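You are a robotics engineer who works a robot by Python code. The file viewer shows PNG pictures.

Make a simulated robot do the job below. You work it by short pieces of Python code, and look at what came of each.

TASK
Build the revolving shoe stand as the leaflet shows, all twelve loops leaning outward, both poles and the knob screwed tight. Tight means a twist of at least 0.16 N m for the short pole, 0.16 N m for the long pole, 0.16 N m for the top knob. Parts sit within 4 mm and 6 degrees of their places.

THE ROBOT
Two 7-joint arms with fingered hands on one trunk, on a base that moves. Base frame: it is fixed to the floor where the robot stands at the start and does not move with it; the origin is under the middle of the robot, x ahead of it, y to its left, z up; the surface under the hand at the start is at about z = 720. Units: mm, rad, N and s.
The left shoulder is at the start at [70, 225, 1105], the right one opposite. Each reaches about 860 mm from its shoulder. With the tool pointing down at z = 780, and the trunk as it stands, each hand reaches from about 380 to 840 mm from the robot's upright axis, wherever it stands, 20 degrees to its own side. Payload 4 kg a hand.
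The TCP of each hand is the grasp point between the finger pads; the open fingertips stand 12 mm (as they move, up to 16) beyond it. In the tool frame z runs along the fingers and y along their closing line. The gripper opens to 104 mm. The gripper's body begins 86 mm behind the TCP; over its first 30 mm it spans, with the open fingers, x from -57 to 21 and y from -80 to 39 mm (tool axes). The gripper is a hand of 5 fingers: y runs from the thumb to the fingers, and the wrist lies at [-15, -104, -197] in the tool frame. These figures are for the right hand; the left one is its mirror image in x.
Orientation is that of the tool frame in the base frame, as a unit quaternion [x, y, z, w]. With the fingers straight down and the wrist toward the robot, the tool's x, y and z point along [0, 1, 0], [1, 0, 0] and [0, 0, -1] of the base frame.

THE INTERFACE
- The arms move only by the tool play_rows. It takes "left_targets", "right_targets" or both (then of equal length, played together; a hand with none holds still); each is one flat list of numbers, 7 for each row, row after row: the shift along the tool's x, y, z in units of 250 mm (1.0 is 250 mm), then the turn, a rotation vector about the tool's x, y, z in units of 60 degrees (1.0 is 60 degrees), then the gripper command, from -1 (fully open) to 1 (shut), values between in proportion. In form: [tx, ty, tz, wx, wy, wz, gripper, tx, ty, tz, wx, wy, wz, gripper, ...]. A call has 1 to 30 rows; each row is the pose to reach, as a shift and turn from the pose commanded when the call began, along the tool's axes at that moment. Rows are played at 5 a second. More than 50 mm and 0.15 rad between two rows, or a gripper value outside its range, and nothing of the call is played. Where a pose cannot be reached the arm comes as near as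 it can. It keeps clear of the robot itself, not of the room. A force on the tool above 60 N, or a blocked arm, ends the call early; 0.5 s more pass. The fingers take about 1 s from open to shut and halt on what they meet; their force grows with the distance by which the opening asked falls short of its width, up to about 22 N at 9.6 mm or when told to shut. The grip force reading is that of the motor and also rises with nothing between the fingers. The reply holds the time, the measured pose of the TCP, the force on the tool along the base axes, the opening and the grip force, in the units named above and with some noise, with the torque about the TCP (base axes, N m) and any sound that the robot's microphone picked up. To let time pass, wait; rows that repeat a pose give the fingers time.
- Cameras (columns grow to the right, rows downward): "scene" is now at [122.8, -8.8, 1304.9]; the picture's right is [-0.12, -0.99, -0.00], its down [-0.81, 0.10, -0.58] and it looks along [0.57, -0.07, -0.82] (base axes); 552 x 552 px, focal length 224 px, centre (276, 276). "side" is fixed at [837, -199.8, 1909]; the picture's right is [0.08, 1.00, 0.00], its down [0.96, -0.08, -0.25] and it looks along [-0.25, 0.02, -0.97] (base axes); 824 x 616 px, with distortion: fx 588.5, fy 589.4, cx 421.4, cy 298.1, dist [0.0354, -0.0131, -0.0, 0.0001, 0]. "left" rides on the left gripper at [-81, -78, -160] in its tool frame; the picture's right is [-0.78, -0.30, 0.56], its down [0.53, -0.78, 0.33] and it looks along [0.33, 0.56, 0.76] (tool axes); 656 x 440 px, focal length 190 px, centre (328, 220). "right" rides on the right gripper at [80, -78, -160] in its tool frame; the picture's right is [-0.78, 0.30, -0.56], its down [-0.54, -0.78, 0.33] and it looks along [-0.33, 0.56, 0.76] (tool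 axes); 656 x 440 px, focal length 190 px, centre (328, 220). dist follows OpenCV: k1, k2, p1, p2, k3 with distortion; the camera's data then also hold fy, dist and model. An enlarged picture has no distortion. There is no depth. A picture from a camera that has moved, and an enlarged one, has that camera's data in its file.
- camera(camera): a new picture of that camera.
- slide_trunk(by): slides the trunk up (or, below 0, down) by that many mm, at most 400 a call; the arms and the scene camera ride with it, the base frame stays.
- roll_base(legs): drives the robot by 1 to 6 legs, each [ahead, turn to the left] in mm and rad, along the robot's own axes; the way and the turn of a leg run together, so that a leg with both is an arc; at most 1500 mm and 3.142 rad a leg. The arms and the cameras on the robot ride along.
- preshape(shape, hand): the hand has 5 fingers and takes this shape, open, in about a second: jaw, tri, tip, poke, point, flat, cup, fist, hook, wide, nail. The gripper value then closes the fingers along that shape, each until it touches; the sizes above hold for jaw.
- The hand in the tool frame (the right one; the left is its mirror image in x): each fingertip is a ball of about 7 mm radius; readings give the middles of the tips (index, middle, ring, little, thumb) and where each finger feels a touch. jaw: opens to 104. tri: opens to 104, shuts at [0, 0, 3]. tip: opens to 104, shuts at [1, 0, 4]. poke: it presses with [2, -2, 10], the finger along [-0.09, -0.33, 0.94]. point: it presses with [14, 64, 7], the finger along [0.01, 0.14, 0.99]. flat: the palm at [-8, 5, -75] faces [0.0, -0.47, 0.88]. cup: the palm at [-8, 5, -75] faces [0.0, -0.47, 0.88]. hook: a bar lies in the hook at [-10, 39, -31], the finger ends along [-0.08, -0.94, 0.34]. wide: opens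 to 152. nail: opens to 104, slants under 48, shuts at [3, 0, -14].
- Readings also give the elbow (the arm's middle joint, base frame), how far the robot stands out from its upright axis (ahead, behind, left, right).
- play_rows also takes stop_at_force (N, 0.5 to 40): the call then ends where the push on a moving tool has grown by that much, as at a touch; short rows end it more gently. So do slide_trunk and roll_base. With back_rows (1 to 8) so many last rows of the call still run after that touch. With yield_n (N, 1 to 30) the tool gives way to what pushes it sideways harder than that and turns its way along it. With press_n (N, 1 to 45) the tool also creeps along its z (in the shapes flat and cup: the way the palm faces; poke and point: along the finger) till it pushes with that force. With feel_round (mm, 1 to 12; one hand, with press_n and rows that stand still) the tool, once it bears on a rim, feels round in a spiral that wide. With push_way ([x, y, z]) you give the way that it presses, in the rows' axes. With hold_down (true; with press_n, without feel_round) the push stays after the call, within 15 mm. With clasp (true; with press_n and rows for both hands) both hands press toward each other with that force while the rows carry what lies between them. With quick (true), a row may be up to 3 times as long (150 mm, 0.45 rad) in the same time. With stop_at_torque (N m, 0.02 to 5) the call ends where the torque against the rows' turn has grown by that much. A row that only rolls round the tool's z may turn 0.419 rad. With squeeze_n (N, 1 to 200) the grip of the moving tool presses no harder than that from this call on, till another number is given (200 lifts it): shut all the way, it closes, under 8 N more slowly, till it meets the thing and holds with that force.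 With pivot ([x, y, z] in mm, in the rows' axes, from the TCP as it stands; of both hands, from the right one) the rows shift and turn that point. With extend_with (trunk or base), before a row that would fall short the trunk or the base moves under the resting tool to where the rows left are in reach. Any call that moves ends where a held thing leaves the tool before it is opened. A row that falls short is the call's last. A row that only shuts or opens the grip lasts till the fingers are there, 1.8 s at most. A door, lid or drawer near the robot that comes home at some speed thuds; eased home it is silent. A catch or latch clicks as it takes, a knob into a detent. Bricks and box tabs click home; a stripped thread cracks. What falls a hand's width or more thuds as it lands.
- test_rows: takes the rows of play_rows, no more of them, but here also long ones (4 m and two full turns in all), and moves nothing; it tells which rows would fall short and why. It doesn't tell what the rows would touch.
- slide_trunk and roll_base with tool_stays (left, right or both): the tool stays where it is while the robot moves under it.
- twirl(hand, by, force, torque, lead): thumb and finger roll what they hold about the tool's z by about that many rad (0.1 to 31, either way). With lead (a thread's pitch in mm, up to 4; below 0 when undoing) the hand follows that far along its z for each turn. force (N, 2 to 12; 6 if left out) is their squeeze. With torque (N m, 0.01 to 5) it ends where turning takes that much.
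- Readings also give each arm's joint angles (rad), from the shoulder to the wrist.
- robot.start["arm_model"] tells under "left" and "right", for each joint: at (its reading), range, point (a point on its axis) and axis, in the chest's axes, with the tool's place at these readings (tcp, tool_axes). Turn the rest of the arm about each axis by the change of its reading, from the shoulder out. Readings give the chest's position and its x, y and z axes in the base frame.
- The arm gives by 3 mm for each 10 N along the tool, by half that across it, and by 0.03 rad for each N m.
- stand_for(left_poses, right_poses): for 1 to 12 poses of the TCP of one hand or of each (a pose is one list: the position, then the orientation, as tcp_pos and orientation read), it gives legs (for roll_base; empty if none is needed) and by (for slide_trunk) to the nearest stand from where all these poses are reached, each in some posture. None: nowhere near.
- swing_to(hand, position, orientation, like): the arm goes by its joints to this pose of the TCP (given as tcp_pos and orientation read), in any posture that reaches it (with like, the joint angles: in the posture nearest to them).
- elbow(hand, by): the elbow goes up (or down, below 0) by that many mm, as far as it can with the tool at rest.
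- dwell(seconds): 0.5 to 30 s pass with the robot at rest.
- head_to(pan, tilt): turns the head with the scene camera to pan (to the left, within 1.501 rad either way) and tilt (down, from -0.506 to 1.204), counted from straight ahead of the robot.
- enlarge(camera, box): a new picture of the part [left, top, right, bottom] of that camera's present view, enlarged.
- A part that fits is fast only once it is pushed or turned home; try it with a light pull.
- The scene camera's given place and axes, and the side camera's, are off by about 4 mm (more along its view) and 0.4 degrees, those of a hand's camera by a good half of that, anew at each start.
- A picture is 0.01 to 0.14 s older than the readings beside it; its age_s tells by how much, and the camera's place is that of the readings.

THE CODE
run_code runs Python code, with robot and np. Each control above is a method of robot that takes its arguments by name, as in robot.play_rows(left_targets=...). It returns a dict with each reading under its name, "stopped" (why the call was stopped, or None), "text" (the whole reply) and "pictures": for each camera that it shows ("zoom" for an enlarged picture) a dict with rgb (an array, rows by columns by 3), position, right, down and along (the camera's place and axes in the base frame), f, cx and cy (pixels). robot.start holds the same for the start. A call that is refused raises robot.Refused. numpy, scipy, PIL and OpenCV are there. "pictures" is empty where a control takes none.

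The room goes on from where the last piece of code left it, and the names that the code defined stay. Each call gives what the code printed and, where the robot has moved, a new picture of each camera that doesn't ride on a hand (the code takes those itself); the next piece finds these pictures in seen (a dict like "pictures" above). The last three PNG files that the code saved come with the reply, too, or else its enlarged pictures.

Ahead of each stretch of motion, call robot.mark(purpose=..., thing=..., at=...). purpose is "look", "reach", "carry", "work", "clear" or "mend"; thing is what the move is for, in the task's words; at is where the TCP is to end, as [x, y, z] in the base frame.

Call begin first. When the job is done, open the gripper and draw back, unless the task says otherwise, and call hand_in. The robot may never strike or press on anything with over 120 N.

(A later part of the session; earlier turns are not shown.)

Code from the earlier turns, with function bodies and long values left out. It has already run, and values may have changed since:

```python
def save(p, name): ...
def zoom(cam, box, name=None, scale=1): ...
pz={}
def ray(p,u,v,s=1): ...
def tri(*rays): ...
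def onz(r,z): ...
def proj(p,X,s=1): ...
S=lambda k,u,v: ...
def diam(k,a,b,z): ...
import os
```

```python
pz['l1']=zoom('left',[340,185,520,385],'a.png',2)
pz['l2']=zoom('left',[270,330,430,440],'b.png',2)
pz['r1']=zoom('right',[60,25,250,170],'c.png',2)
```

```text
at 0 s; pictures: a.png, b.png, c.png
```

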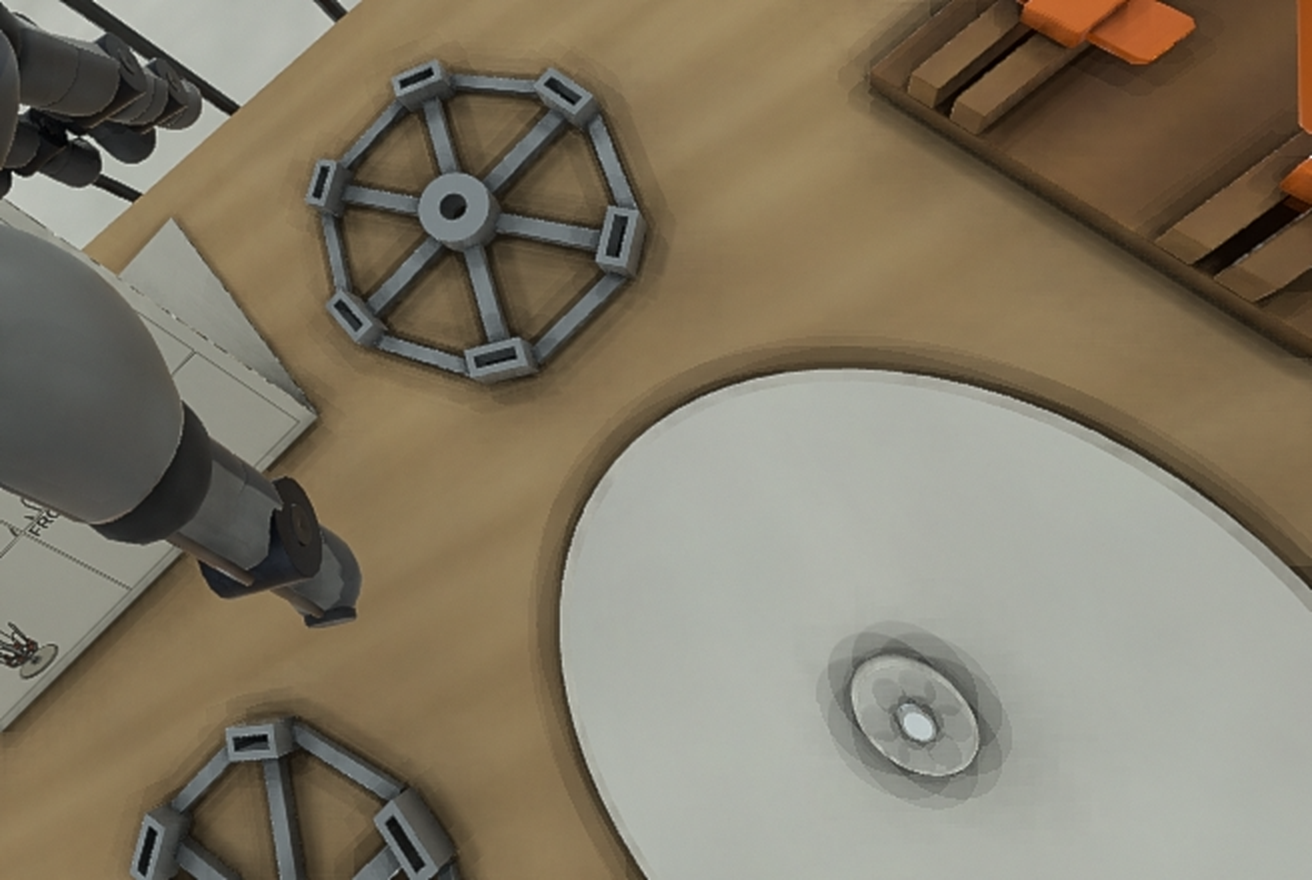

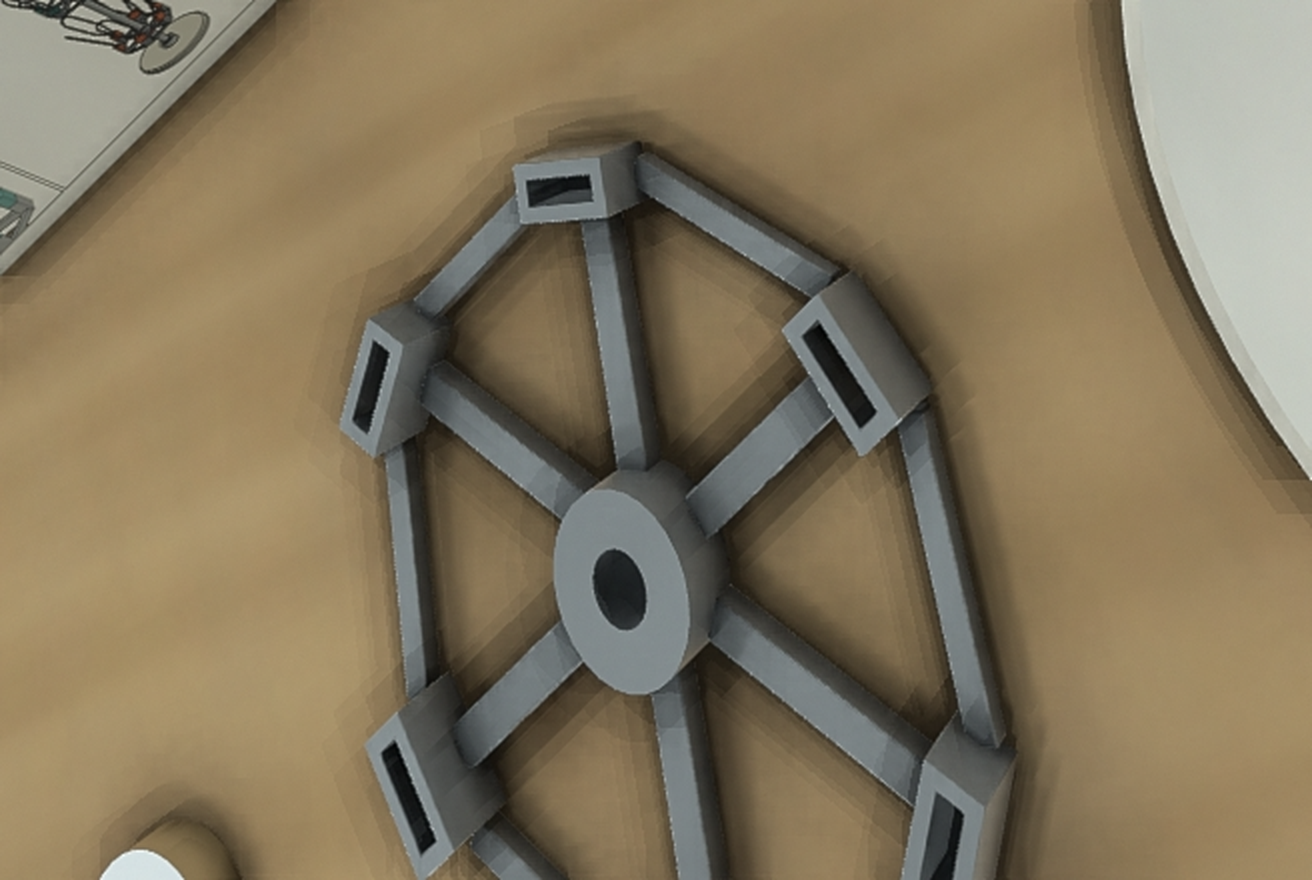

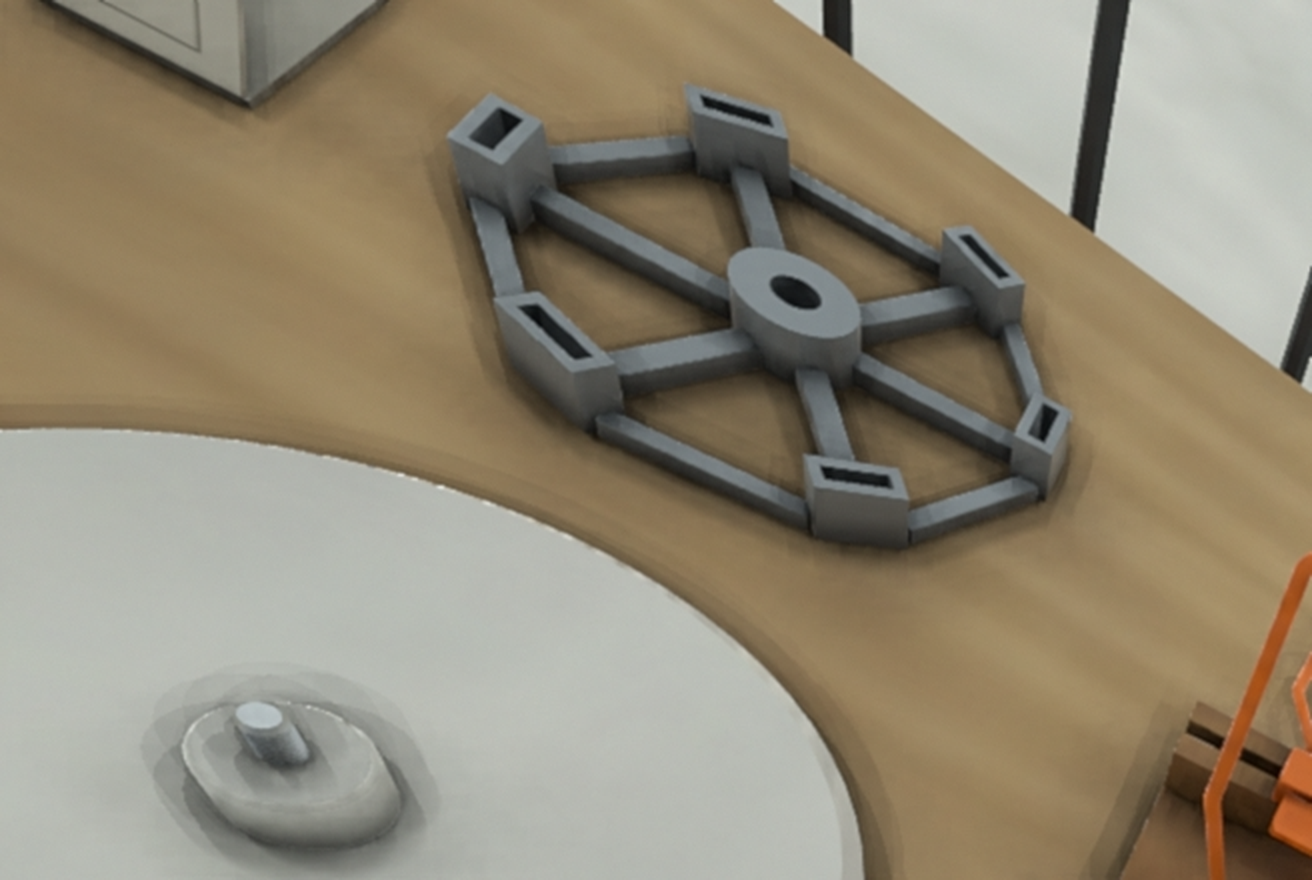

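```python
from scipy.optimize import least_squares
from scipy.spatial.transform import Rotation as Rot
for k in ['l1','l2','l4','l5','r1','r5','r6']: print(k,pz[k]['position'],np.round(pz[k]['along'],4).tolist())
CAMOF={'s':'side','c':'scene','l':'left','r':'right'}
obs={
'stud':[('s1',645,450),('c1',553,441),('l1',917,722),('r1',260,716)],
'Ahub':[('s2',614,445),('c2',518,483),('l1',453,206),('r1',795,292)],
'A0':[('s2',653,128),('c2',484,702),('l1',495,356),('r1',554,331)],
'A1':[('s2',360,246),('c2',770,608),('l1',618,236),('r1',856,476)],
'A2':[('s2',315,568),('c2',786,397),('l1',565,92),('r1',1044,422)],
'A3':[('s2',575,773),('c2',547,283),('l1',417,79),('r1',983,255)],
'A4':[('s2',872,648),('c2',282,359),('l1',322,182),('r1',737,110)],
'A5':[('s2',911,323),('c2',235,567),('l1',349,313),('r1',495,128)],
'Bhub':[('s3',452,467),('c3',770,499),('l2',620,589)],
'B0':[('s3',463,209),('c3',698,738)],
'B1':[('s3',218,312),('c3',951,629)],
'B2':[('c3',998,406),('l2',839,374)],
'B3':[('s3',442,732),('c3',829,295),('l2',559,191)],
'B4':[('s3',694,622),('c3',604,379),('l2',371,385)],
'B5':[('s3',701,360),('c3',521,597),('l2',409,796)],
'ring':[('s3',1034,262),('c3',166,723)],
'longtop':[('s4',688,579),('c4',570,78)],
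'shorttop':[('s4',842,255),('c4',466,716),('l4',558,487),('r5',791,139)],
'washer1':[('s4',718,306),('c4',491,931),('l4',644,607),('l5',442,114)],
'knobtop':[('s4',436,665),('c4',589,732),('l4',660,349),('r5',961,331)],
'peg1':[('s4',285,396),('c4',717,880),('l4',905,390)],
'peg2':[('s4',592,332),('l4',714,538),('r5',826,426)],
'bc1':[('s4',1060,90),('c4',331,1033),('l4',520,806),('r5',551,351)],
'bc2':[('s4',1146,658),('c4',208,839),('l4',289,677),('r5',651,159)],
'bc3':[('s4',180,857),('c4',673,771),('l4',743,296),('r5',1040,449)],
'tc':[('c4',741,713),('l4',774,167),('r5',1149,481)],
}
CORR={c:np.zeros(6) for c in CAMOF.values()}
def corrected(p,c):
    R=np.stack([p['right'],p['down'],p['along']],1).astype(float)
    U,_,Vt=np.linalg.svd(R);R=U@Vt
    R2=R@Rot.from_rotvec(c[3:]).as_matrix()
    q=dict(p); q['position']=np.array(p['position'])+R@c[:3]; q['right'],q['down'],q['along']=R2.T
    return q
sc=lambda k:1.5 if k[0]=='s' else 2
names=list(obs)
X0=np.array([tri(*[S(*o) for o in obs[n]])[0] for n in names])
cams=['side','scene','left','right']
sig={'side':[3,3,5]+[0.005]*3,'scene':[3,3,5]+[0.005]*3,'left':[1.8,1.8,2.5]+[0.003]*3,'right':[1.8,1.8,2.5]+[0.003]*3}
def res(x):
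    C={c:x[6*i:6*i+6] for i,c in enumerate(cams)}
    X=x[24:].reshape(-1,3); r=[]
    pc={k:corrected(pz[k],C[CAMOF[k[0]]]) for k in pz}
    for n,Xn in zip(names,X):
        for k,u,v in obs[n]:
            r+=list((proj(pc[k],Xn,sc(k))-[u,v])/1.5)
    for c in cams: r+=list(C[c]/sig[c])
    return np.array(r)
sol=least_squares(res,np.r_[np.zeros(24),X0.ravel()],x_scale=np.r_[np.tile([1,1,1,.001,.001,.001],4),np.ones(X0.size)],loss='soft_l1')
for i,c in enumerate(cams):
    CORR[c]=sol.x[6*i:6*i+6]; print(c,CORR[c][:3],np.round(np.degrees(CORR[c][3:]),2).tolist())
P=dict(zip(names,sol.x[24:].reshape(-1,3)))
for n,x0 in zip(names,X0): print(n,P[n],P[n]-x0)
print(np.abs(sol.fun[:-24]).max(), np.sqrt((sol.fun[:-24]**2).mean()))
cov=np.linalg.inv(sol.jac.T@sol.jac); print(np.sqrt(np.diag(cov))[24:30])
```

```text
l1 [ 512.3 -155.2 1212.5] [0.557, 0.3331, -0.7608]
l2 [ 512.3 -155.2 1212.5] [0.557, 0.3331, -0.7608]
l4 [ 512.3 -155.2 1212.5] [0.557, 0.3331, -0.7608]
l5 [ 512.3 -155.2 1212.5] [0.557, 0.3331, -0.7608]
r1 [ 290.6 -408.4 1182.9] [0.5561, -0.3323, -0.7619]
r5 [ 290.6 -408.4 1182.9] [0.5561, -0.3323, -0.7619]
r6 [ 290.6 -408.4 1182.9] [0.5561, -0.3323, -0.7619]
side [-1.   0.3 -3.1] [-0.17, -0.06, -0.16]
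scene [ 0.9 -0.8  2.3] [0.24, 0.01, -0.2]
left [0.2 1.6 1. ] [-0.06, -0.01, -0.01]
right [ 0.4 -0.5 -0.8] [-0.14, -0.0, 0.12]
stud [ 444.6 -143.1  774.9] [ 1.7 -0.8  1.7]
Ahub [718.3 -86.7 746.1] [ 1.8 -0.6  0.1]
A0 [630.7 -66.7 747.5] [ 1.3 -0.7  0.9]
A1 [ 657.4 -152.2  747.5] [ 1.9 -0.5  0.2]
A2 [ 745.2 -172.5  747.3] [ 2.7 -0.4 -0.4]
A3 [ 805.9 -106.5  747.7] [ 2.6 -0.4 -0.4]
A4 [779.3 -20.9 747.7] [ 2.1 -0.2 -0.1]
A5 [691.5  -0.8 747.3] [ 1.2 -0.6  0.6]
Bhub [420.4 165.5 745.6] [ 1.7 -2.7  2.7]
B0 [332.  182.1 746.2] [ 3.  -2.8  0.5]
B1 [361.4  97.5 746.3] [ 3.2 -2.6  0.5]
B2 [449.9  81.2 746.5] [-0.2 -2.9  6.6]
B3 [508.5 148.8 747.3] [ 1.3 -2.2  2.3]
B4 [479.2 233.6 747. ] [ 1.3 -2.6  2.1]
B5 [390.7 250.5 746.4] [ 1.6 -3.2  2.6]
ring [361.8 369.3 736.7] [ 2.4 -2.8  0.1]
longtop [ 854.3 -396.  1034.3] [ 4.5 -1.   2.4]
shorttop [ 795.4 -402.6  854.7] [ 3.7 -1.3 -1.4]
washer1 [ 800.4 -450.2  752.6] [ 3.3 -1.5 -2.5]
knobtop [ 872.3 -504.4  791.7] [ 4.7 -2.6 -1.8]
peg1 [ 812.3 -546.4  760.8] [ 4.3 -1.8 -0.9]
peg2 [ 804.1 -477.2  760. ] [ 4.2 -2.8 -5.5]
bc1 [ 757.8 -372.5  743. ] [ 3.1 -0.7 -0.7]
bc2 [ 885.2 -358.3  743.5] [ 4.1 -0.9 -1.8]
bc3 [ 910.2 -575.   743.8] [ 5.1 -2.5 -2.5]
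tc [ 981.8 -648.1  722. ] [ 2.2 -0.6 -0.2]
3.455362056448242 0.6239788548010258
[1.9 1.6 2.9 2.6 1.9 3.1]
at 0 s; pictures: none, as the robot has not moved
```

```python
def camname(k): return CAMOF[k[0]]
pc={k:corrected(pz[k],CORR[camname(k)]) for k in pz}
S=lambda k,u,v: ray(pc[k],u,v,sc(k))
def T(*o):
    return tri(*[S(*a) for a in o])
# O2 (back row, left standing)
O2={'baseL':[('c5',572,720),('r5',586,489),('l5',704,351)],'baseR':[('c5',627,705),('r5',633,513),('l5',763,301)],
'k2L':[('r5',607,353),('l5',649,266)],'k2R':[('c5',707,533),('r5',741,425),('l5',823,125)],
'k3L':[('c5',607,232),('r5',742,96),('l4',797,487)],'topL':[('c5',667,147),('r5',815,63),('l4',836,380)],
'topR':[('c5',738,132),('r5',879,108),('l4',936,297)],'k3R':[('c5',768,190),('r5',884,187),('l4',979,319)]}
O3={'baseL':[('c5',810,657),('r5',789,593),('l4',1115,612)],'baseR':[('c5',862,643),('r5',829,617),('l4',1176,565)],
'k2L':[('c5',807,494),('r5',822,470),('l4',1090,525)],'k2R':[('c5',950,468),('r5',940,538)],
'k3L':[('c5',868,178),('r5',972,247),('l4',1103,206)],'topL':[('c5',932,90),('r5',1039,224),('l4',1168,74)],
'topR':[('c5',1001,75),('r5',1094,257)],'k3R':[('c5',1027,128),('r5',1093,325)]}
for nm,O in (('O2',O2),('O3',O3)):
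    print(nm)
    for k,o in O.items(): print(' ',k,*T(*o))
T1={'baseL':[('c6',68,851),('r6',128,444),('s7',1050,168)],'baseR':[('c6',126,832),('r6',201,466),('s7',993,186)],
'k2L':[('c6',67,718),('r6',113,298)],'k2R':[('c6',231,662),('r6',322,378)],'k3L':[('c6',94,610),('r6',143,212)],'k3R':[('c6',264,565),('r6',362,297)],
'topL':[('c6',159,539),('r6',227,186)],'topR':[('c6',237,519),('r6',331,222)]}
print('T1')
for k,o in T1.items(): print(' ',k,*T(*o))
print('L1 block')
for o in [[('c5',420,774),('s6',643,368),('l5',545,484)],[('c5',456,821),('s6',657,431)]]: pass
for n,o in {'tipR':[('c5',421,775),('s6',657,429),('l5',545,485)],'tongueR':[('c5',456,820),('s6',643,366),('l5',619,521)],'tongueL':[('c5',361,846),('s6',735,342),('l5',522,594)],'tipL':[('c5',326,797),('s6',749,405),('l5',450,554)],
 'tongue endR':[('c5',475,882),('s6',645,303),('l5',683,577)],'tongue endL':[('c5',409,900),('s6',707,286),('l5',611,630)]}.items(): print(' ',n,*T(*o))
print('rails')
for n,o in {'back far top':[('c5',167,839),('l5',291,652),('r5',233,325),('s6',855,400)],'back near top':[('c5',219,912),('l5',388,706),('r5',203,392),('s6',855,316)], 'plate corner':[('c5',119,858),('l5',237,645),('s6',903,468)]}.items(): print(' ',n,*T(*o))
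```

```text
O2
  baseL [ 667.5 -411.4  784.1] [0.6, 1.6, 1.0]
  baseR [ 671.4 -428.7  784.6] [0.8, 1.4, 0.9]
  k2L [ 677.7 -393.5  830.2] [0.7, 0.7]
  k2R [ 687.3 -439.6  831. ] [0.8, 2.3, 1.8]
  k3L [ 704.4 -386.   913.5] [0.2, 0.5, 0.7]
  topL [ 712.8 -397.4  930.7] [0.9, 0.8, 1.3]
  topR [ 715.5 -417.9  932.1] [0.5, 1.0, 0.7]
  k3R [ 714.8 -432.1  915.5] [0.1, 0.6, 0.7]
O3
  baseL [ 686.2 -489.8  784.3] [1.2, 1.8, 0.9]
  baseR [ 689.5 -507.1  784.4] [0.7, 1.3, 0.8]
  k2L [ 692.8 -469.1  834.7] [1.2, 1.6, 2.6]
  k2R [ 707.6 -519.3  831.1] [1.2, 1.2]
  k3L [ 723.  -463.8  913.5] [1.5, 1.9, 0.5]
  topL [ 730.8 -475.6  930.7] [0.4, 0.8, 0.7]
  topR [ 734.2 -495.3  932.6] [1.2, 1.2]
  k3R [ 733.4 -509.8  917. ] [0.5, 0.5]
T1
  baseL [ 452.8 -378.5  783.3] [0.3, 0.6, 0.4]
  baseR [ 457.  -395.6  783.7] [0.6, 1.0, 0.7]
  k2L [ 462.1 -361.2  830.4] [1.1, 1.1]
  k2R [ 473.3 -408.5  830.9] [0.3, 0.3]
  k3L [ 470.1 -358.6  860.2] [0.0, 0.0]
  k3R [ 480.9 -405.8  859.7] [1.1, 1.1]
  topL [ 477.4 -370.4  876. ] [0.3, 0.3]
  topR [ 482.8 -391.7  876. ] [1.4, 1.4]
L1 block
  tipR [ 658.3 -366.3  774.9] [0.7, 0.5, 0.7]
  tongueR [ 638.  -369.1  776.8] [0.3, 0.3, 0.6]
  tongueL [ 632.2 -339.7  776.1] [0.6, 0.5, 0.1]
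  tipL [ 653.  -336.5  775.2] [0.8, 0.8, 0.1]
  tongue endR [ 616.8 -368.1  774.2] [0.1, 0.2, 0.3]
  tongue endL [ 612.7 -347.7  773.7] [0.3, 0.1, 0.4]
rails
  back far top [ 653.7 -296.3  762.3] [1.5, 3.8, 1.0, 6.0]
  back near top [ 624.9 -301.2  761.7] [0.3, 1.1, 1.3, 0.7]
  plate corner [ 672.5 -290.4  737.6] [1.1, 0.3, 0.8]
at 0 s; pictures: none, as the robot has not moved
```

```python
from scipy.ndimage import map_coordinates, gaussian_filter
SH={'o':dict(a0=9,h=22,h1=6,a2=24,l2=43,l3=131,a4=10.5,l4=149,lean=np.radians(18)),
    't':dict(a0=9,h=22,h1=6,a2=24,l2=43,l3=73,a4=10.5,l4=90,lean=np.radians(18))}
WR=2.25
def wire_pts(s):
    d=np.array([0,np.sin(s['lean']),np.cos(s['lean'])]);k=np.array([0,0,s['h']+s['h1']]);ex=np.array([1.,0,0])
    half=[(s['a0'],np.array([0,0,s['h']])),(s['a0'],k),(s['a2'],k+d*s['l2']),(s['a2'],k+d*s['l3']),(s['a4'],k+d*s['l4'])]
    return np.array([c-a*ex for a,c in half]+[c+a*ex for a,c in half[::-1]])
def score(p,kind):
    key='_sc'+kind
    if key not in p:
        im=p['rgb'].astype(float); im=gaussian_filter(im,(0.7,0.7,0)); R,G,B=im[...,0],im[...,1],im[...,2]; s=R+G+B+20
        if kind=='o': p[key]=np.minimum((R-G)/s, (G-B)/s*2.5+0.05)
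        elif kind=='t': p[key]=(G-R)/s+0.12
    return p[key]
def wire_meas(p,kind,Rm,t,rng=4.0,shape=None,step=5):
    W=wire_pts(shape or SH[kind]); sc_=score(p,kind); H,Wd=sc_.shape; out=[]
    for i in range(1,len(W)-2):
        L=np.linalg.norm(W[i+1]-W[i]); n=max(2,int(L/step))
        for f in np.linspace(4/L,1-4/L,n):
            X=Rm@(W[i]+(W[i+1]-W[i])*f)+t; dep=(X-p['position'])@p['along']
            if dep<30: continue
            a=proj(p,X); dirw=Rm@(W[i+1]-W[i])/L; b=proj(p,X+dirw); tv=b-a
            vd=(X-p['position'])/np.linalg.norm(X-p['position'])
            if abs(vd@dirw)>0.96: continue
            tv/=np.linalg.norm(tv); nv=np.array([-tv[1],tv[0]])
            side=np.cross(vd,dirw); side/=np.linalg.norm(side); ppm=abs((proj(p,X+side)-a)@nv)
            ss=np.arange(-(rng+WR+1.5),rng+WR+1.5,0.1); q=a[None]+nv[None]*(ss*ppm)[:,None]
            if q.min()<1 or q[:,0].max()>Wd-1 or q[:,1].max()>H-1: continue
            v=np.mean([map_coordinates(sc_,[q[:,1]-.5+tv[1]*e,q[:,0]-.5+tv[0]*e],order=1) for e in(-1,0,1)],0)
            pk=v.max()
            if pk<0.2: continue
            th=max(0.165,0.5*(pk+0.09)); m=v>th; e=np.diff(m.astype(int)); up=np.where(e==1)[0]; dn=np.where(e==-1)[0]; best=None
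            for u in up:
                dd=dn[dn>u]
                if len(dd)==0: continue
                w=(dd[0]-u)*0.1; c=(ss[u]+ss[dd[0]])/2+0.05
                if 3.0<w<6.3 and (best is None or abs(c)<abs(best[0])): best=(c,w)
            if best: out.append((i,f,a+nv*best[0]*ppm,nv,ppm,best[1]))
    return out
def wire_res(ms,pics,W,Rm,t):
    r=[]
    for m,p in zip(ms,pics):
        if not m: continue
        I=np.array([x[0] for x in m]);F=np.array([x[1] for x in m])[:,None]
        X=(W[I]+(W[I+1]-W[I])*F)@Rm.T+t
        r.append(((proj(p,X)-np.array([x[2] for x in m]))*np.array([x[3] for x in m])).sum(1)/np.array([x[4] for x in m]))
    return np.concatenate(r) if r else np.zeros(0)
def fit_loop(pics,kind,Rm,t,rngs=(6,4,2.5,1.5),prior=(20,0.3),verbose=False):
    R0,t0=Rm.copy(),np.array(t,float); x=np.zeros(6); W=wire_pts(SH[kind])
    pose=lambda x:(R0@Rot.from_rotvec(x[3:]).as_matrix(),t0+R0@x[:3])
    pr=np.r_[np.ones(3)*prior[0],np.ones(3)*prior[1]]
    for rng in rngs:
        ms=[wire_meas(p,kind,*pose(x),rng=rng) for p in pics]
        s=least_squares(lambda x:np.r_[wire_res(ms,pics,W,*pose(x))/0.3,x/pr],x,loss='soft_l1',x_scale=[1,1,1,.01,.01,.01]); x=s.x
    r=s.fun[:-6]*0.3
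    sd=np.sqrt(np.diag(np.linalg.inv(s.jac.T@s.jac+1e-9*np.eye(6))))
    info=dict(n=[len(m) for m in ms],rms=round(float(np.sqrt((r**2).mean())),2) if len(r) else None,sd=np.r_[sd[:3],np.degrees(sd[3:])].round(2).tolist(),ms=ms)
    return (*pose(x),info)
def frame_up(yaw):  # y axis (lean) at heading yaw
    y=np.array([np.cos(yaw),np.sin(yaw),0]);z=np.array([0,0,1.]);return np.stack([np.cross(y,z),y,z],1)
ry=np.radians(13)
rowdir=np.array([np.sin(ry),-np.cos(ry),0]); 
LP={}
init={'O2':('o',[669.5,-420,762]),'O3':('o',[687.8,-498.5,762]),'T1':('t',[454.9,-387,762])}
init['O1']=('o',onz(S('s6',647,112),784)-[0,0,22])
for n,(u,v) in {'T2':(760,256),'T3':(484,336),'T4':(212,420),'T5':(570,655),'T6':(293,738)}.items(): init[n]=('t',onz(S('s7',u,v),784)-[0,0,22])
picsR=[pc[k] for k in ['s5','s6','s7','c5','c6','c7','r5','r6','l4','l5']]
for n,(k,t) in init.items():
    Rm,t,info=fit_loop(picsR,k,frame_up(ry),t); LP[n]=(k,Rm,t)
    print(n,t,'yaw',round(np.degrees(np.arctan2(Rm[1,1],Rm[0,1])),1),'z',Rm[:,2].round(3).tolist(),info['n'],info['rms'],info['sd'], np.mean([x[5] for m in info['ms'] for x in m]).round(2))
```

```text
O2 [ 669.7 -421.2  761.8] yaw 13.1 z [0.008, 0.015, 1.0] [13, 14, 0, 53, 0, 53, 51, 2, 61, 38] 0.45 [0.2, 0.16, 0.13, 0.07, 0.09, 0.09] 4.68
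O3 [ 687.3 -499.1  762.6] yaw 13.2 z [0.01, 0.015, 1.0] [20, 21, 0, 60, 20, 59, 48, 14, 41, 7] 0.4 [0.21, 0.17, 0.13, 0.07, 0.1, 0.08] 4.53
T1 [ 456.6 -388.3  762.2] yaw 13.3 z [-0.033, 0.006, 0.999] [0, 0, 1, 15, 39, 15, 28, 37, 0, 0] 0.43 [0.27, 0.23, 0.17, 0.16, 0.2, 0.19] 4.5
O1 [ 554.4 -365.8  762.2] yaw 13.2 z [0.01, 0.015, 1.0] [0, 6, 7, 47, 5, 44, 48, 13, 8, 43] 0.57 [0.18, 0.17, 0.13, 0.07, 0.1, 0.12] 4.93
T2 [ 474.5 -466.1  763.1] yaw 13.1 z [-0.03, 0.004, 1.0] [0, 0, 2, 2, 37, 23, 12, 39, 0, 0] 0.49 [0.37, 0.29, 0.18, 0.2, 0.26, 0.17] 4.56
T3 [ 493.  -545.   763.1] yaw 13.1 z [-0.036, 0.013, 0.999] [0, 0, 3, 0, 37, 10, 0, 36, 0, 0] 0.41 [0.48, 0.33, 0.28, 0.24, 0.34, 0.2] 4.51
T4 [ 510.7 -622.8  764.1] yaw 13.3 z [-0.036, 0.016, 0.999] [0, 0, 8, 0, 37, 0, 0, 39, 0, 0] 0.55 [0.61, 0.39, 0.27, 0.27, 0.43, 0.2] 4.35
T5 [ 590.6 -522.1  763.8] yaw 13.2 z [-0.045, 0.014, 0.999] [12, 12, 11, 12, 39, 39, 40, 40, 0, 0] 0.4 [0.2, 0.15, 0.12, 0.09, 0.15, 0.13] 4.55
T6 [ 608.2 -601.1  762.8] yaw 13.8 z [-0.047, 0.027, 0.999] [14, 0, 13, 0, 40, 19, 0, 1, 0, 0] 0.15 [0.39, 0.21, 0.17, 0.12, 0.26, 0.18] 4.61
at 0 s; pictures: none, as the robot has not moved
```

```python
def frame_from(zdir,ydir):
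    z=np.array(zdir,float);z/=np.linalg.norm(z);y=np.array(ydir,float);y-=z*(y@z);y/=np.linalg.norm(y);return np.stack([np.cross(y,z),y,z],1)
def fit_clicks(kind,clicks,R0,t0):
    W=wire_pts(SH[kind])
    def f(x):
        Rm=R0@Rot.from_rotvec(x[3:]).as_matrix(); return np.concatenate([proj(pc[k],Rm@W[i]+t0+x[:3],sc(k))-[u,v] for i,k,u,v in clicks])
    s=least_squares(f,np.zeros(6),loss='soft_l1',f_scale=4)
    return R0@Rot.from_rotvec(s.x[3:]).as_matrix(),t0+s.x[:3],np.sqrt((s.fun**2).mean())
def try_both(kind,cl,zdir,t0):
    out=[]
    for sgn in (1,-1):
        best=None
        for flip in (0,1):
            c2=[((9-i) if flip else i,k,u,v) for i,k,u,v in cl]
            r=fit_clicks(kind,c2,frame_from(zdir,[0,0,sgn]),np.array(t0,float))
            if r[0][2,1]*sgn>0 and (best is None or r[2]<best[2]): best=r
        if best: print('  lean sign',sgn,best[1],best[2]); out.append(best)
    return min(out,key=lambda r:r[2])
cl={'L1':[(2,'s6',672,583),(3,'s6',739,834),(4,'s6',794,871),(5,'s6',857,856),(6,'s6',882,797),(7,'s6',815,546),(0,'s6',680,429),(9,'s6',730,413),
 (2,'c5',344,710),(3,'c5',198,611),(4,'c5',136,601),(5,'c5',73,611),(6,'c5',60,638),(7,'c5',203,745),(0,'c5',384,778),(9,'c5',333,792),(2,'l5',400,416),(7,'l5',271,521),(6,'l5',74,443)],
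'L2':[(0,'s5',838,122),(2,'s5',679,137),(3,'s5',426,243),(4,'s5',388,301),(5,'s5',410,361),(6,'s5',473,377),(7,'s5',730,268),(9,'s5',858,171),
 (0,'c7',515,898),(2,'c7',688,865),(3,'c7',918,757),(4,'c7',928,703),(5,'c7',870,661),(6,'c7',780,657),(7,'c7',558,766),(9,'c7',471,859),(9,'r5',637,693),(7,'r5',778,693),(0,'r5',634,737)],
'L3':[(2,'s5',380,522),(3,'s5',383,810),(4,'s5',424,855),(5,'s5',488,848),(6,'s5',529,796),(7,'s5',526,506),
 (2,'c7',815,580),(4,'c7',616,363),(5,'c7',560,364),(6,'c7',547,398),(7,'c7',676,577),(2,'r5',1050,720),(3,'r5',1089,586),(4,'r5',1077,543),(5,'r5',1045,519),(6,'r5',1015,523)]}
for n,zd,t0 in [('L1',[1,.15,0],[635,-354,769]),('L2',[.2,-1,0],[610,-430,748]),('L3',[1,0,0],[660,-600,750])]:
    print(n); Rm,t,e=try_both('o',cl[n],zd,t0)
    Rm,t,info=fit_loop(picsR,'o',Rm,t,rngs=(3,2,1.5)); LP[n]=('o',Rm,t); print(t,np.round(Rm.T,3).tolist(),info['n'],info['rms'],info['sd'])
```

```text
L1
  lean sign 1 [ 639.9 -352.8  787.8] 2.4570342728669354
  lean sign -1 [ 635.1 -353.6  774.5] 2.827079215810691
[ 640.7 -353.5  788. ] [[-0.177, 0.984, 0.001], [0.597, 0.106, 0.795], [0.783, 0.141, -0.606]] [19, 60, 0, 63, 0, 13, 48, 0, 18, 58] 0.54 [0.12, 0.14, 0.15, 0.06, 0.07, 0.15]
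L2
  lean sign 1 [ 613.6 -445.9  766.3] 4.241482274278751
  lean sign -1 [ 614.1 -446.9  751.9] 3.9569474891820486
[ 615.4 -449.2  748.4] [[-0.939, -0.342, 0.044], [0.09, -0.366, -0.926], [0.333, -0.865, 0.375]] [21, 19, 18, 26, 33, 34, 11, 14, 7, 17] 0.65 [0.11, 0.2, 0.15, 0.1, 0.11, 0.21]
L3
  lean sign 1 [ 663.2 -596.7  773.1] 4.3500770828881565
  lean sign -1 [ 663.6 -595.3  755.8] 4.350078292558558
[ 663.8 -594.5  775.1] [[-0.018, 0.997, 0.069], [0.304, -0.06, 0.951], [0.953, 0.039, -0.302]] [57, 16, 0, 43, 33, 49, 48, 50, 31, 0] 0.53 [0.21, 0.2, 0.17, 0.1, 0.11, 0.09]
at 0 s; pictures: none, as the robot has not moved
```

```python
def Z(k,cam,box,name=None):
    p=zoom(cam,box,name,sc(k)); pz[k]=p; pc[k]=corrected(p,CORR[cam]); return pc[k]
Z('s8','side',[272,328,352,388],'a.png'); Z('l6','left',[495,150,656,215],'b.png'); Z('c8','scene',[395,205,435,245],'c.png');
```

```text
at 0 s; pictures: a.png, b.png, c.png
```

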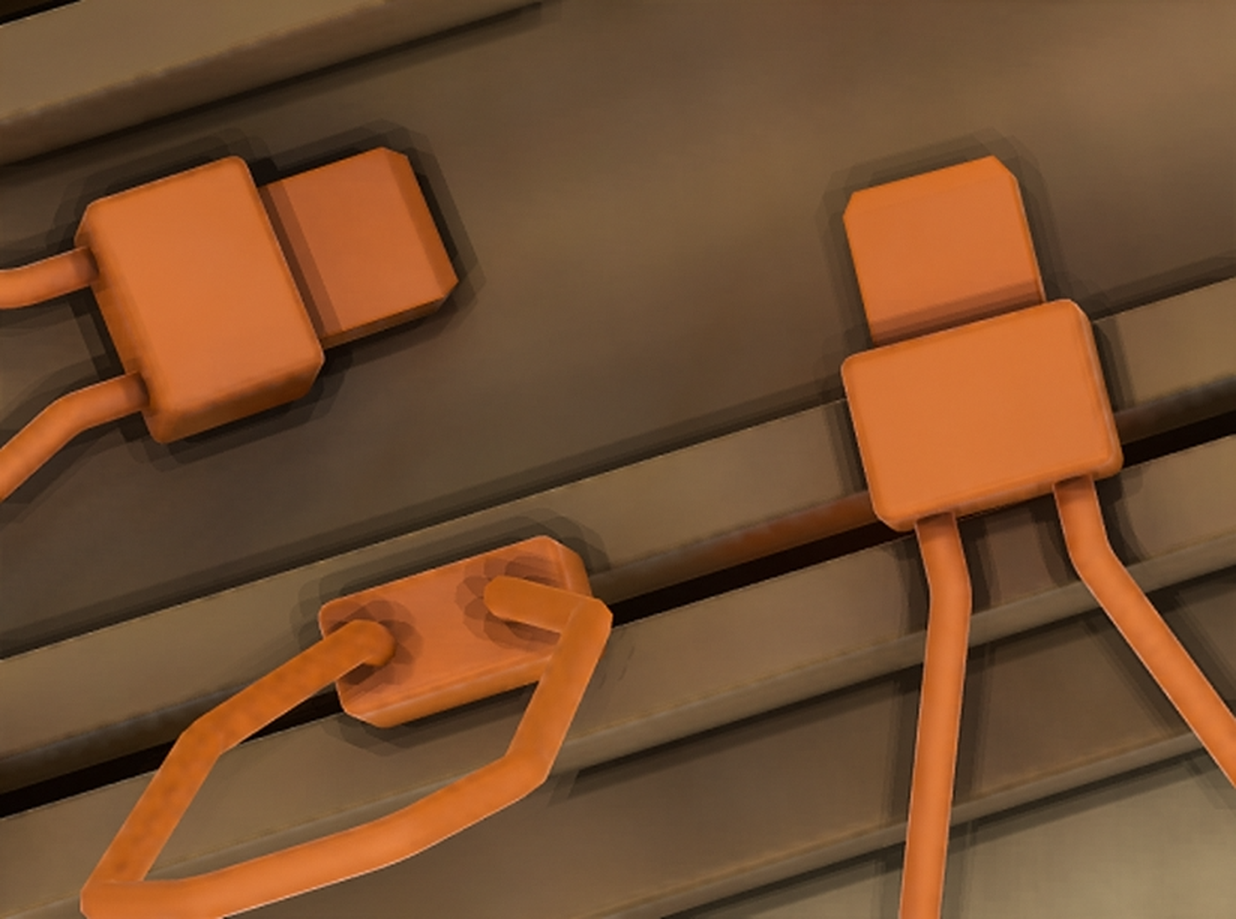

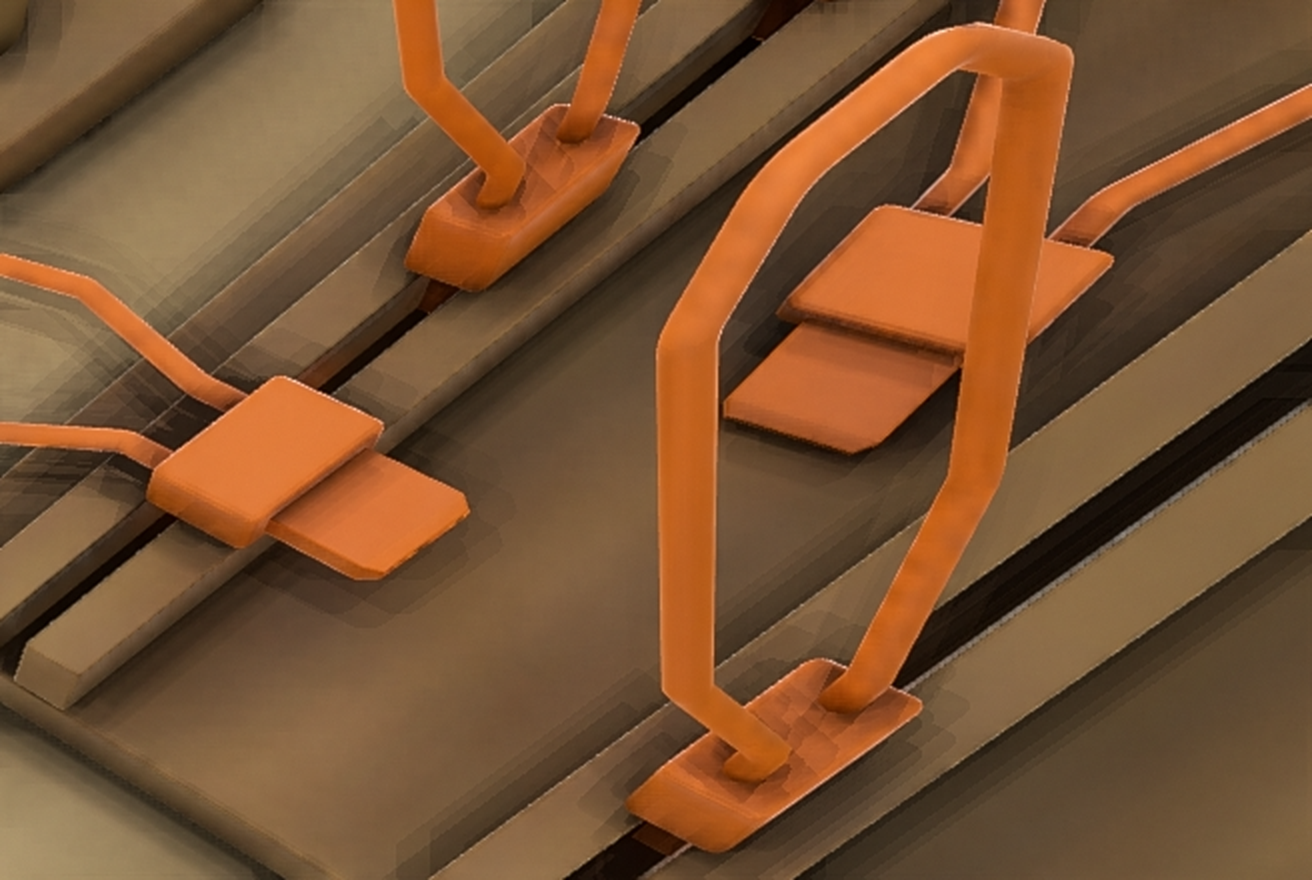

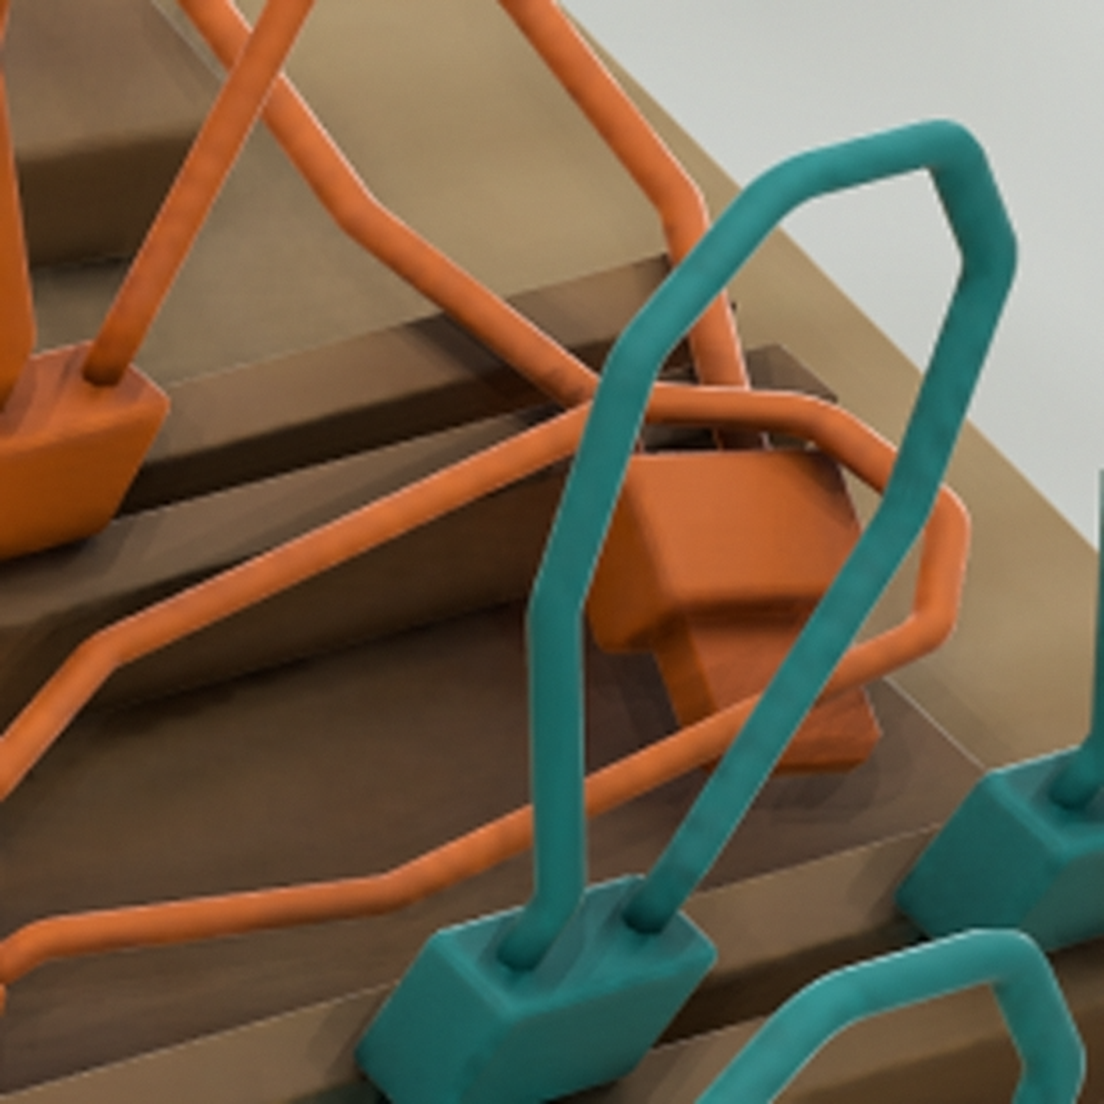

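```python
SH['o'].update(h1=10,l2=39,l3=127,l4=145); SH['t'].update(h1=10,l2=39,l3=69,l4=86)
picsR=[pc[k] for k in ['s5','s6','s7','s8','c5','c6','c7','r5','r6','l4','l5']]; keysR=['s5','s6','s7','s8','c5','c6','c7','r5','r6','l4','l5']
for n,zd,t0 in [('L1',[1,.15,0],[635,-354,769]),('L2',[.2,-1,0],[610,-430,748]),('L3',[1,0,0],[660,-600,750])]:
    best=None
    for flip in (0,1):
        r=fit_clicks('o',[((9-i) if flip else i,k,u,v) for i,k,u,v in cl[n]],frame_from(zd,[0,0,-1]),np.array(t0,float))
        if r[0][2,1]<0 and (best is None or r[2]<best[2]): best=r
    LP[n]=('o',best[0],best[1])
spar=[(k,q) for k in 'ot' for q in ['a0','h1','a2','l2','l3','a4','l4','lean']]
lnames=list(LP)
for it in range(3):
    MS={n:[wire_meas(pc[k],*LP[n],rng=2.5 if it==0 else 1.5,step=8) for k in keysR] for n in lnames}
    base=dict(LP); Pn=np.array([P[n] for n in names])
    def unpack(x):
        C={c:x[6*i:6*i+6] for i,c in enumerate(cams)}
        sh={k:dict(SH[k]) for k in 'ot'}
        for j,(k,q) in enumerate(spar): sh[k][q]=x[24+j]
        o=24+len(spar); L={}
        for j,n in enumerate(lnames):
            d=x[o+6*j:o+6*j+6]; L[n]=(base[n][0],base[n][1]@Rot.from_rotvec(d[3:]).as_matrix(),base[n][2]+d[:3])
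        return C,sh,L,x[o+6*len(lnames):].reshape(-1,3)
    def res2(x):
        C,sh,L,X=unpack(x); q={k:corrected({a:b for a,b in pz[k].items() if a!='rgb'},C[camname(k)]) for k in pz}; r=[]
        W={k:wire_pts(sh[k]) for k in 'ot'}
        for n in lnames:
            r.append(wire_res(MS[n],[q[k] for k in keysR],W[L[n][0]],L[n][1],L[n][2])/0.5)
            if n[0]!='L': r.append(L[n][1][:2,2]/0.004); r.append([(L[n][2][2]-762.3)/1.5])
        for n,Xn in zip(names,X):
            for k,u,v in obs[n]: r.append((proj(q[k],Xn,sc(k))-[u,v])/1.5)
        for c in cams: r.append(C[c]/sig[c])
        r.append([(sh['o'][a]-sh['t'][a])/0.1 for a in ['a0','h1']])
        return np.concatenate(r)
    x0=np.r_[np.concatenate([CORR[c] for c in cams]),[SH[k][q] for k,q in spar],np.zeros(6*len(lnames)),Pn.ravel()]
    s=least_squares(res2,x0,loss='soft_l1',x_scale='jac',max_nfev=12)
    C,sh,LP,X=unpack(s.x); CORR.update(C); SH.update(sh); P=dict(zip(names,X))
    pc={k:corrected(pz[k],CORR[camname(k)]) for k in pz}
    print(it,np.sqrt((s.fun**2).mean()))
for k in 'ot': print({a:round(float(b if a!='lean' else np.degrees(b)),2) for a,b in SH[k].items()})
for c in cams: print(c,CORR[c][:3],np.round(np.degrees(CORR[c][3:]),2).tolist())
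for n,(k,Rm,t) in LP.items(): print(n,t,np.round(Rm.T,3).tolist())
print({n:P[n].round(1).tolist() for n in P})
```

```text
0 0.9992967306019517
1 0.45210841083779735
2 0.4908720296397306
{'a0': 65.98, 'h': 22.0, 'h1': 155.2, 'a2': 23.84, 'l2': -111.76, 'l3': -24.15, 'a4': 10.85, 'l4': -7.51, 'lean': 19.56}
{'a0': 65.96, 'h': 22.0, 'h1': 155.2, 'a2': 24.01, 'l2': -110.75, 'l3': -80.76, 'a4': 11.05, 'l4': -63.93, 'lean': 16.63}
side [-0.2  1.3 -2.8] [-0.08, -0.13, -0.2]
scene [ 2.3 -2.2  2.4] [0.25, -0.03, -0.22]
left [-0.1  0.  -0.4] [-0.16, 0.01, -0.0]
right [-1.7  0.5 -0.9] [0.0, 0.1, 0.34]
O2 [ 717.9 -407.4  761.7] [[0.225, -0.974, -0.001], [0.974, 0.225, 0.0], [-0.0, -0.001, 1.0]]
O3 [ 735.7 -485.2  761.7] [[0.222, -0.975, -0.001], [0.975, 0.222, -0.001], [0.001, -0.001, 1.0]]
T1 [ 496.9 -376.2  762.5] [[0.231, -0.973, -0.001], [0.973, 0.231, -0.001], [0.001, -0.001, 1.0]]
O1 [ 603.  -352.3  761.5] [[0.228, -0.974, 0.002], [0.974, 0.228, 0.0], [-0.001, 0.002, 1.0]]
T2 [ 514.9 -454.   762.6] [[0.229, -0.973, -0.001], [0.973, 0.229, -0.001], [0.001, -0.0, 1.0]]
T3 [ 532.9 -531.7  762.5] [[0.228, -0.974, -0.0], [0.974, 0.228, -0.001], [0.001, -0.0, 1.0]]
T4 [ 550.6 -609.4  762.5] [[0.228, -0.974, 0.0], [0.974, 0.228, -0.001], [0.001, 0.001, 1.0]]
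T5 [ 630.1 -509.4  762.8] [[0.231, -0.973, 0.001], [0.973, 0.231, 0.002], [-0.002, 0.001, 1.0]]
T6 [ 648.1 -587.   762.8] [[0.231, -0.973, -0.001], [0.973, 0.231, 0.002], [-0.002, -0.001, 1.0]]
L1 [ 631.7 -355.8  721. ] [[0.184, -0.983, 0.003], [0.011, -0.001, -1.0], [0.983, 0.184, 0.011]]
L2 [ 619.7 -464.8  701.1] [[-0.94, -0.339, 0.031], [0.112, -0.396, -0.911], [0.321, -0.853, 0.411]]
L3 [ 678.6 -590.   708.7] [[0.028, -0.997, -0.065], [0.345, 0.071, -0.936], [0.938, 0.004, 0.347]]
{'stud': [444.3, -143.7, 777.8], 'Ahub': [717.5, -87.3, 748.8], 'A0': [630.0, -67.4, 750.2], 'A1': [656.7, -152.7, 750.2], 'A2': [744.4, -172.8, 749.9], 'A3': [804.9, -106.9, 750.4], 'A4': [778.3, -21.7, 750.4], 'A5': [690.7, -1.7, 750.0], 'Bhub': [420.2, 163.7, 748.7], 'B0': [332.1, 180.2, 749.6], 'B1': [361.4, 96.0, 749.6], 'B2': [449.7, 79.8, 749.4], 'B3': [508.1, 147.3, 750.2], 'B4': [478.7, 231.7, 750.0], 'B5': [390.5, 248.4, 749.7], 'ring': [361.6, 366.7, 740.0], 'longtop': [853.9, -395.6, 1035.7], 'shorttop': [794.8, -402.4, 856.4], 'washer1': [799.7, -450.0, 755.1], 'knobtop': [871.6, -504.1, 793.7], 'peg1': [811.7, -545.9, 763.1], 'peg2': [803.4, -477.0, 762.0], 'bc1': [757.0, -372.3, 745.2], 'bc2': [884.2, -358.1, 745.8], 'bc3': [909.4, -574.4, 745.8], 'tc': [980.8, -647.3, 724.1]}
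at 0 s; pictures: none, as the robot has not moved
```

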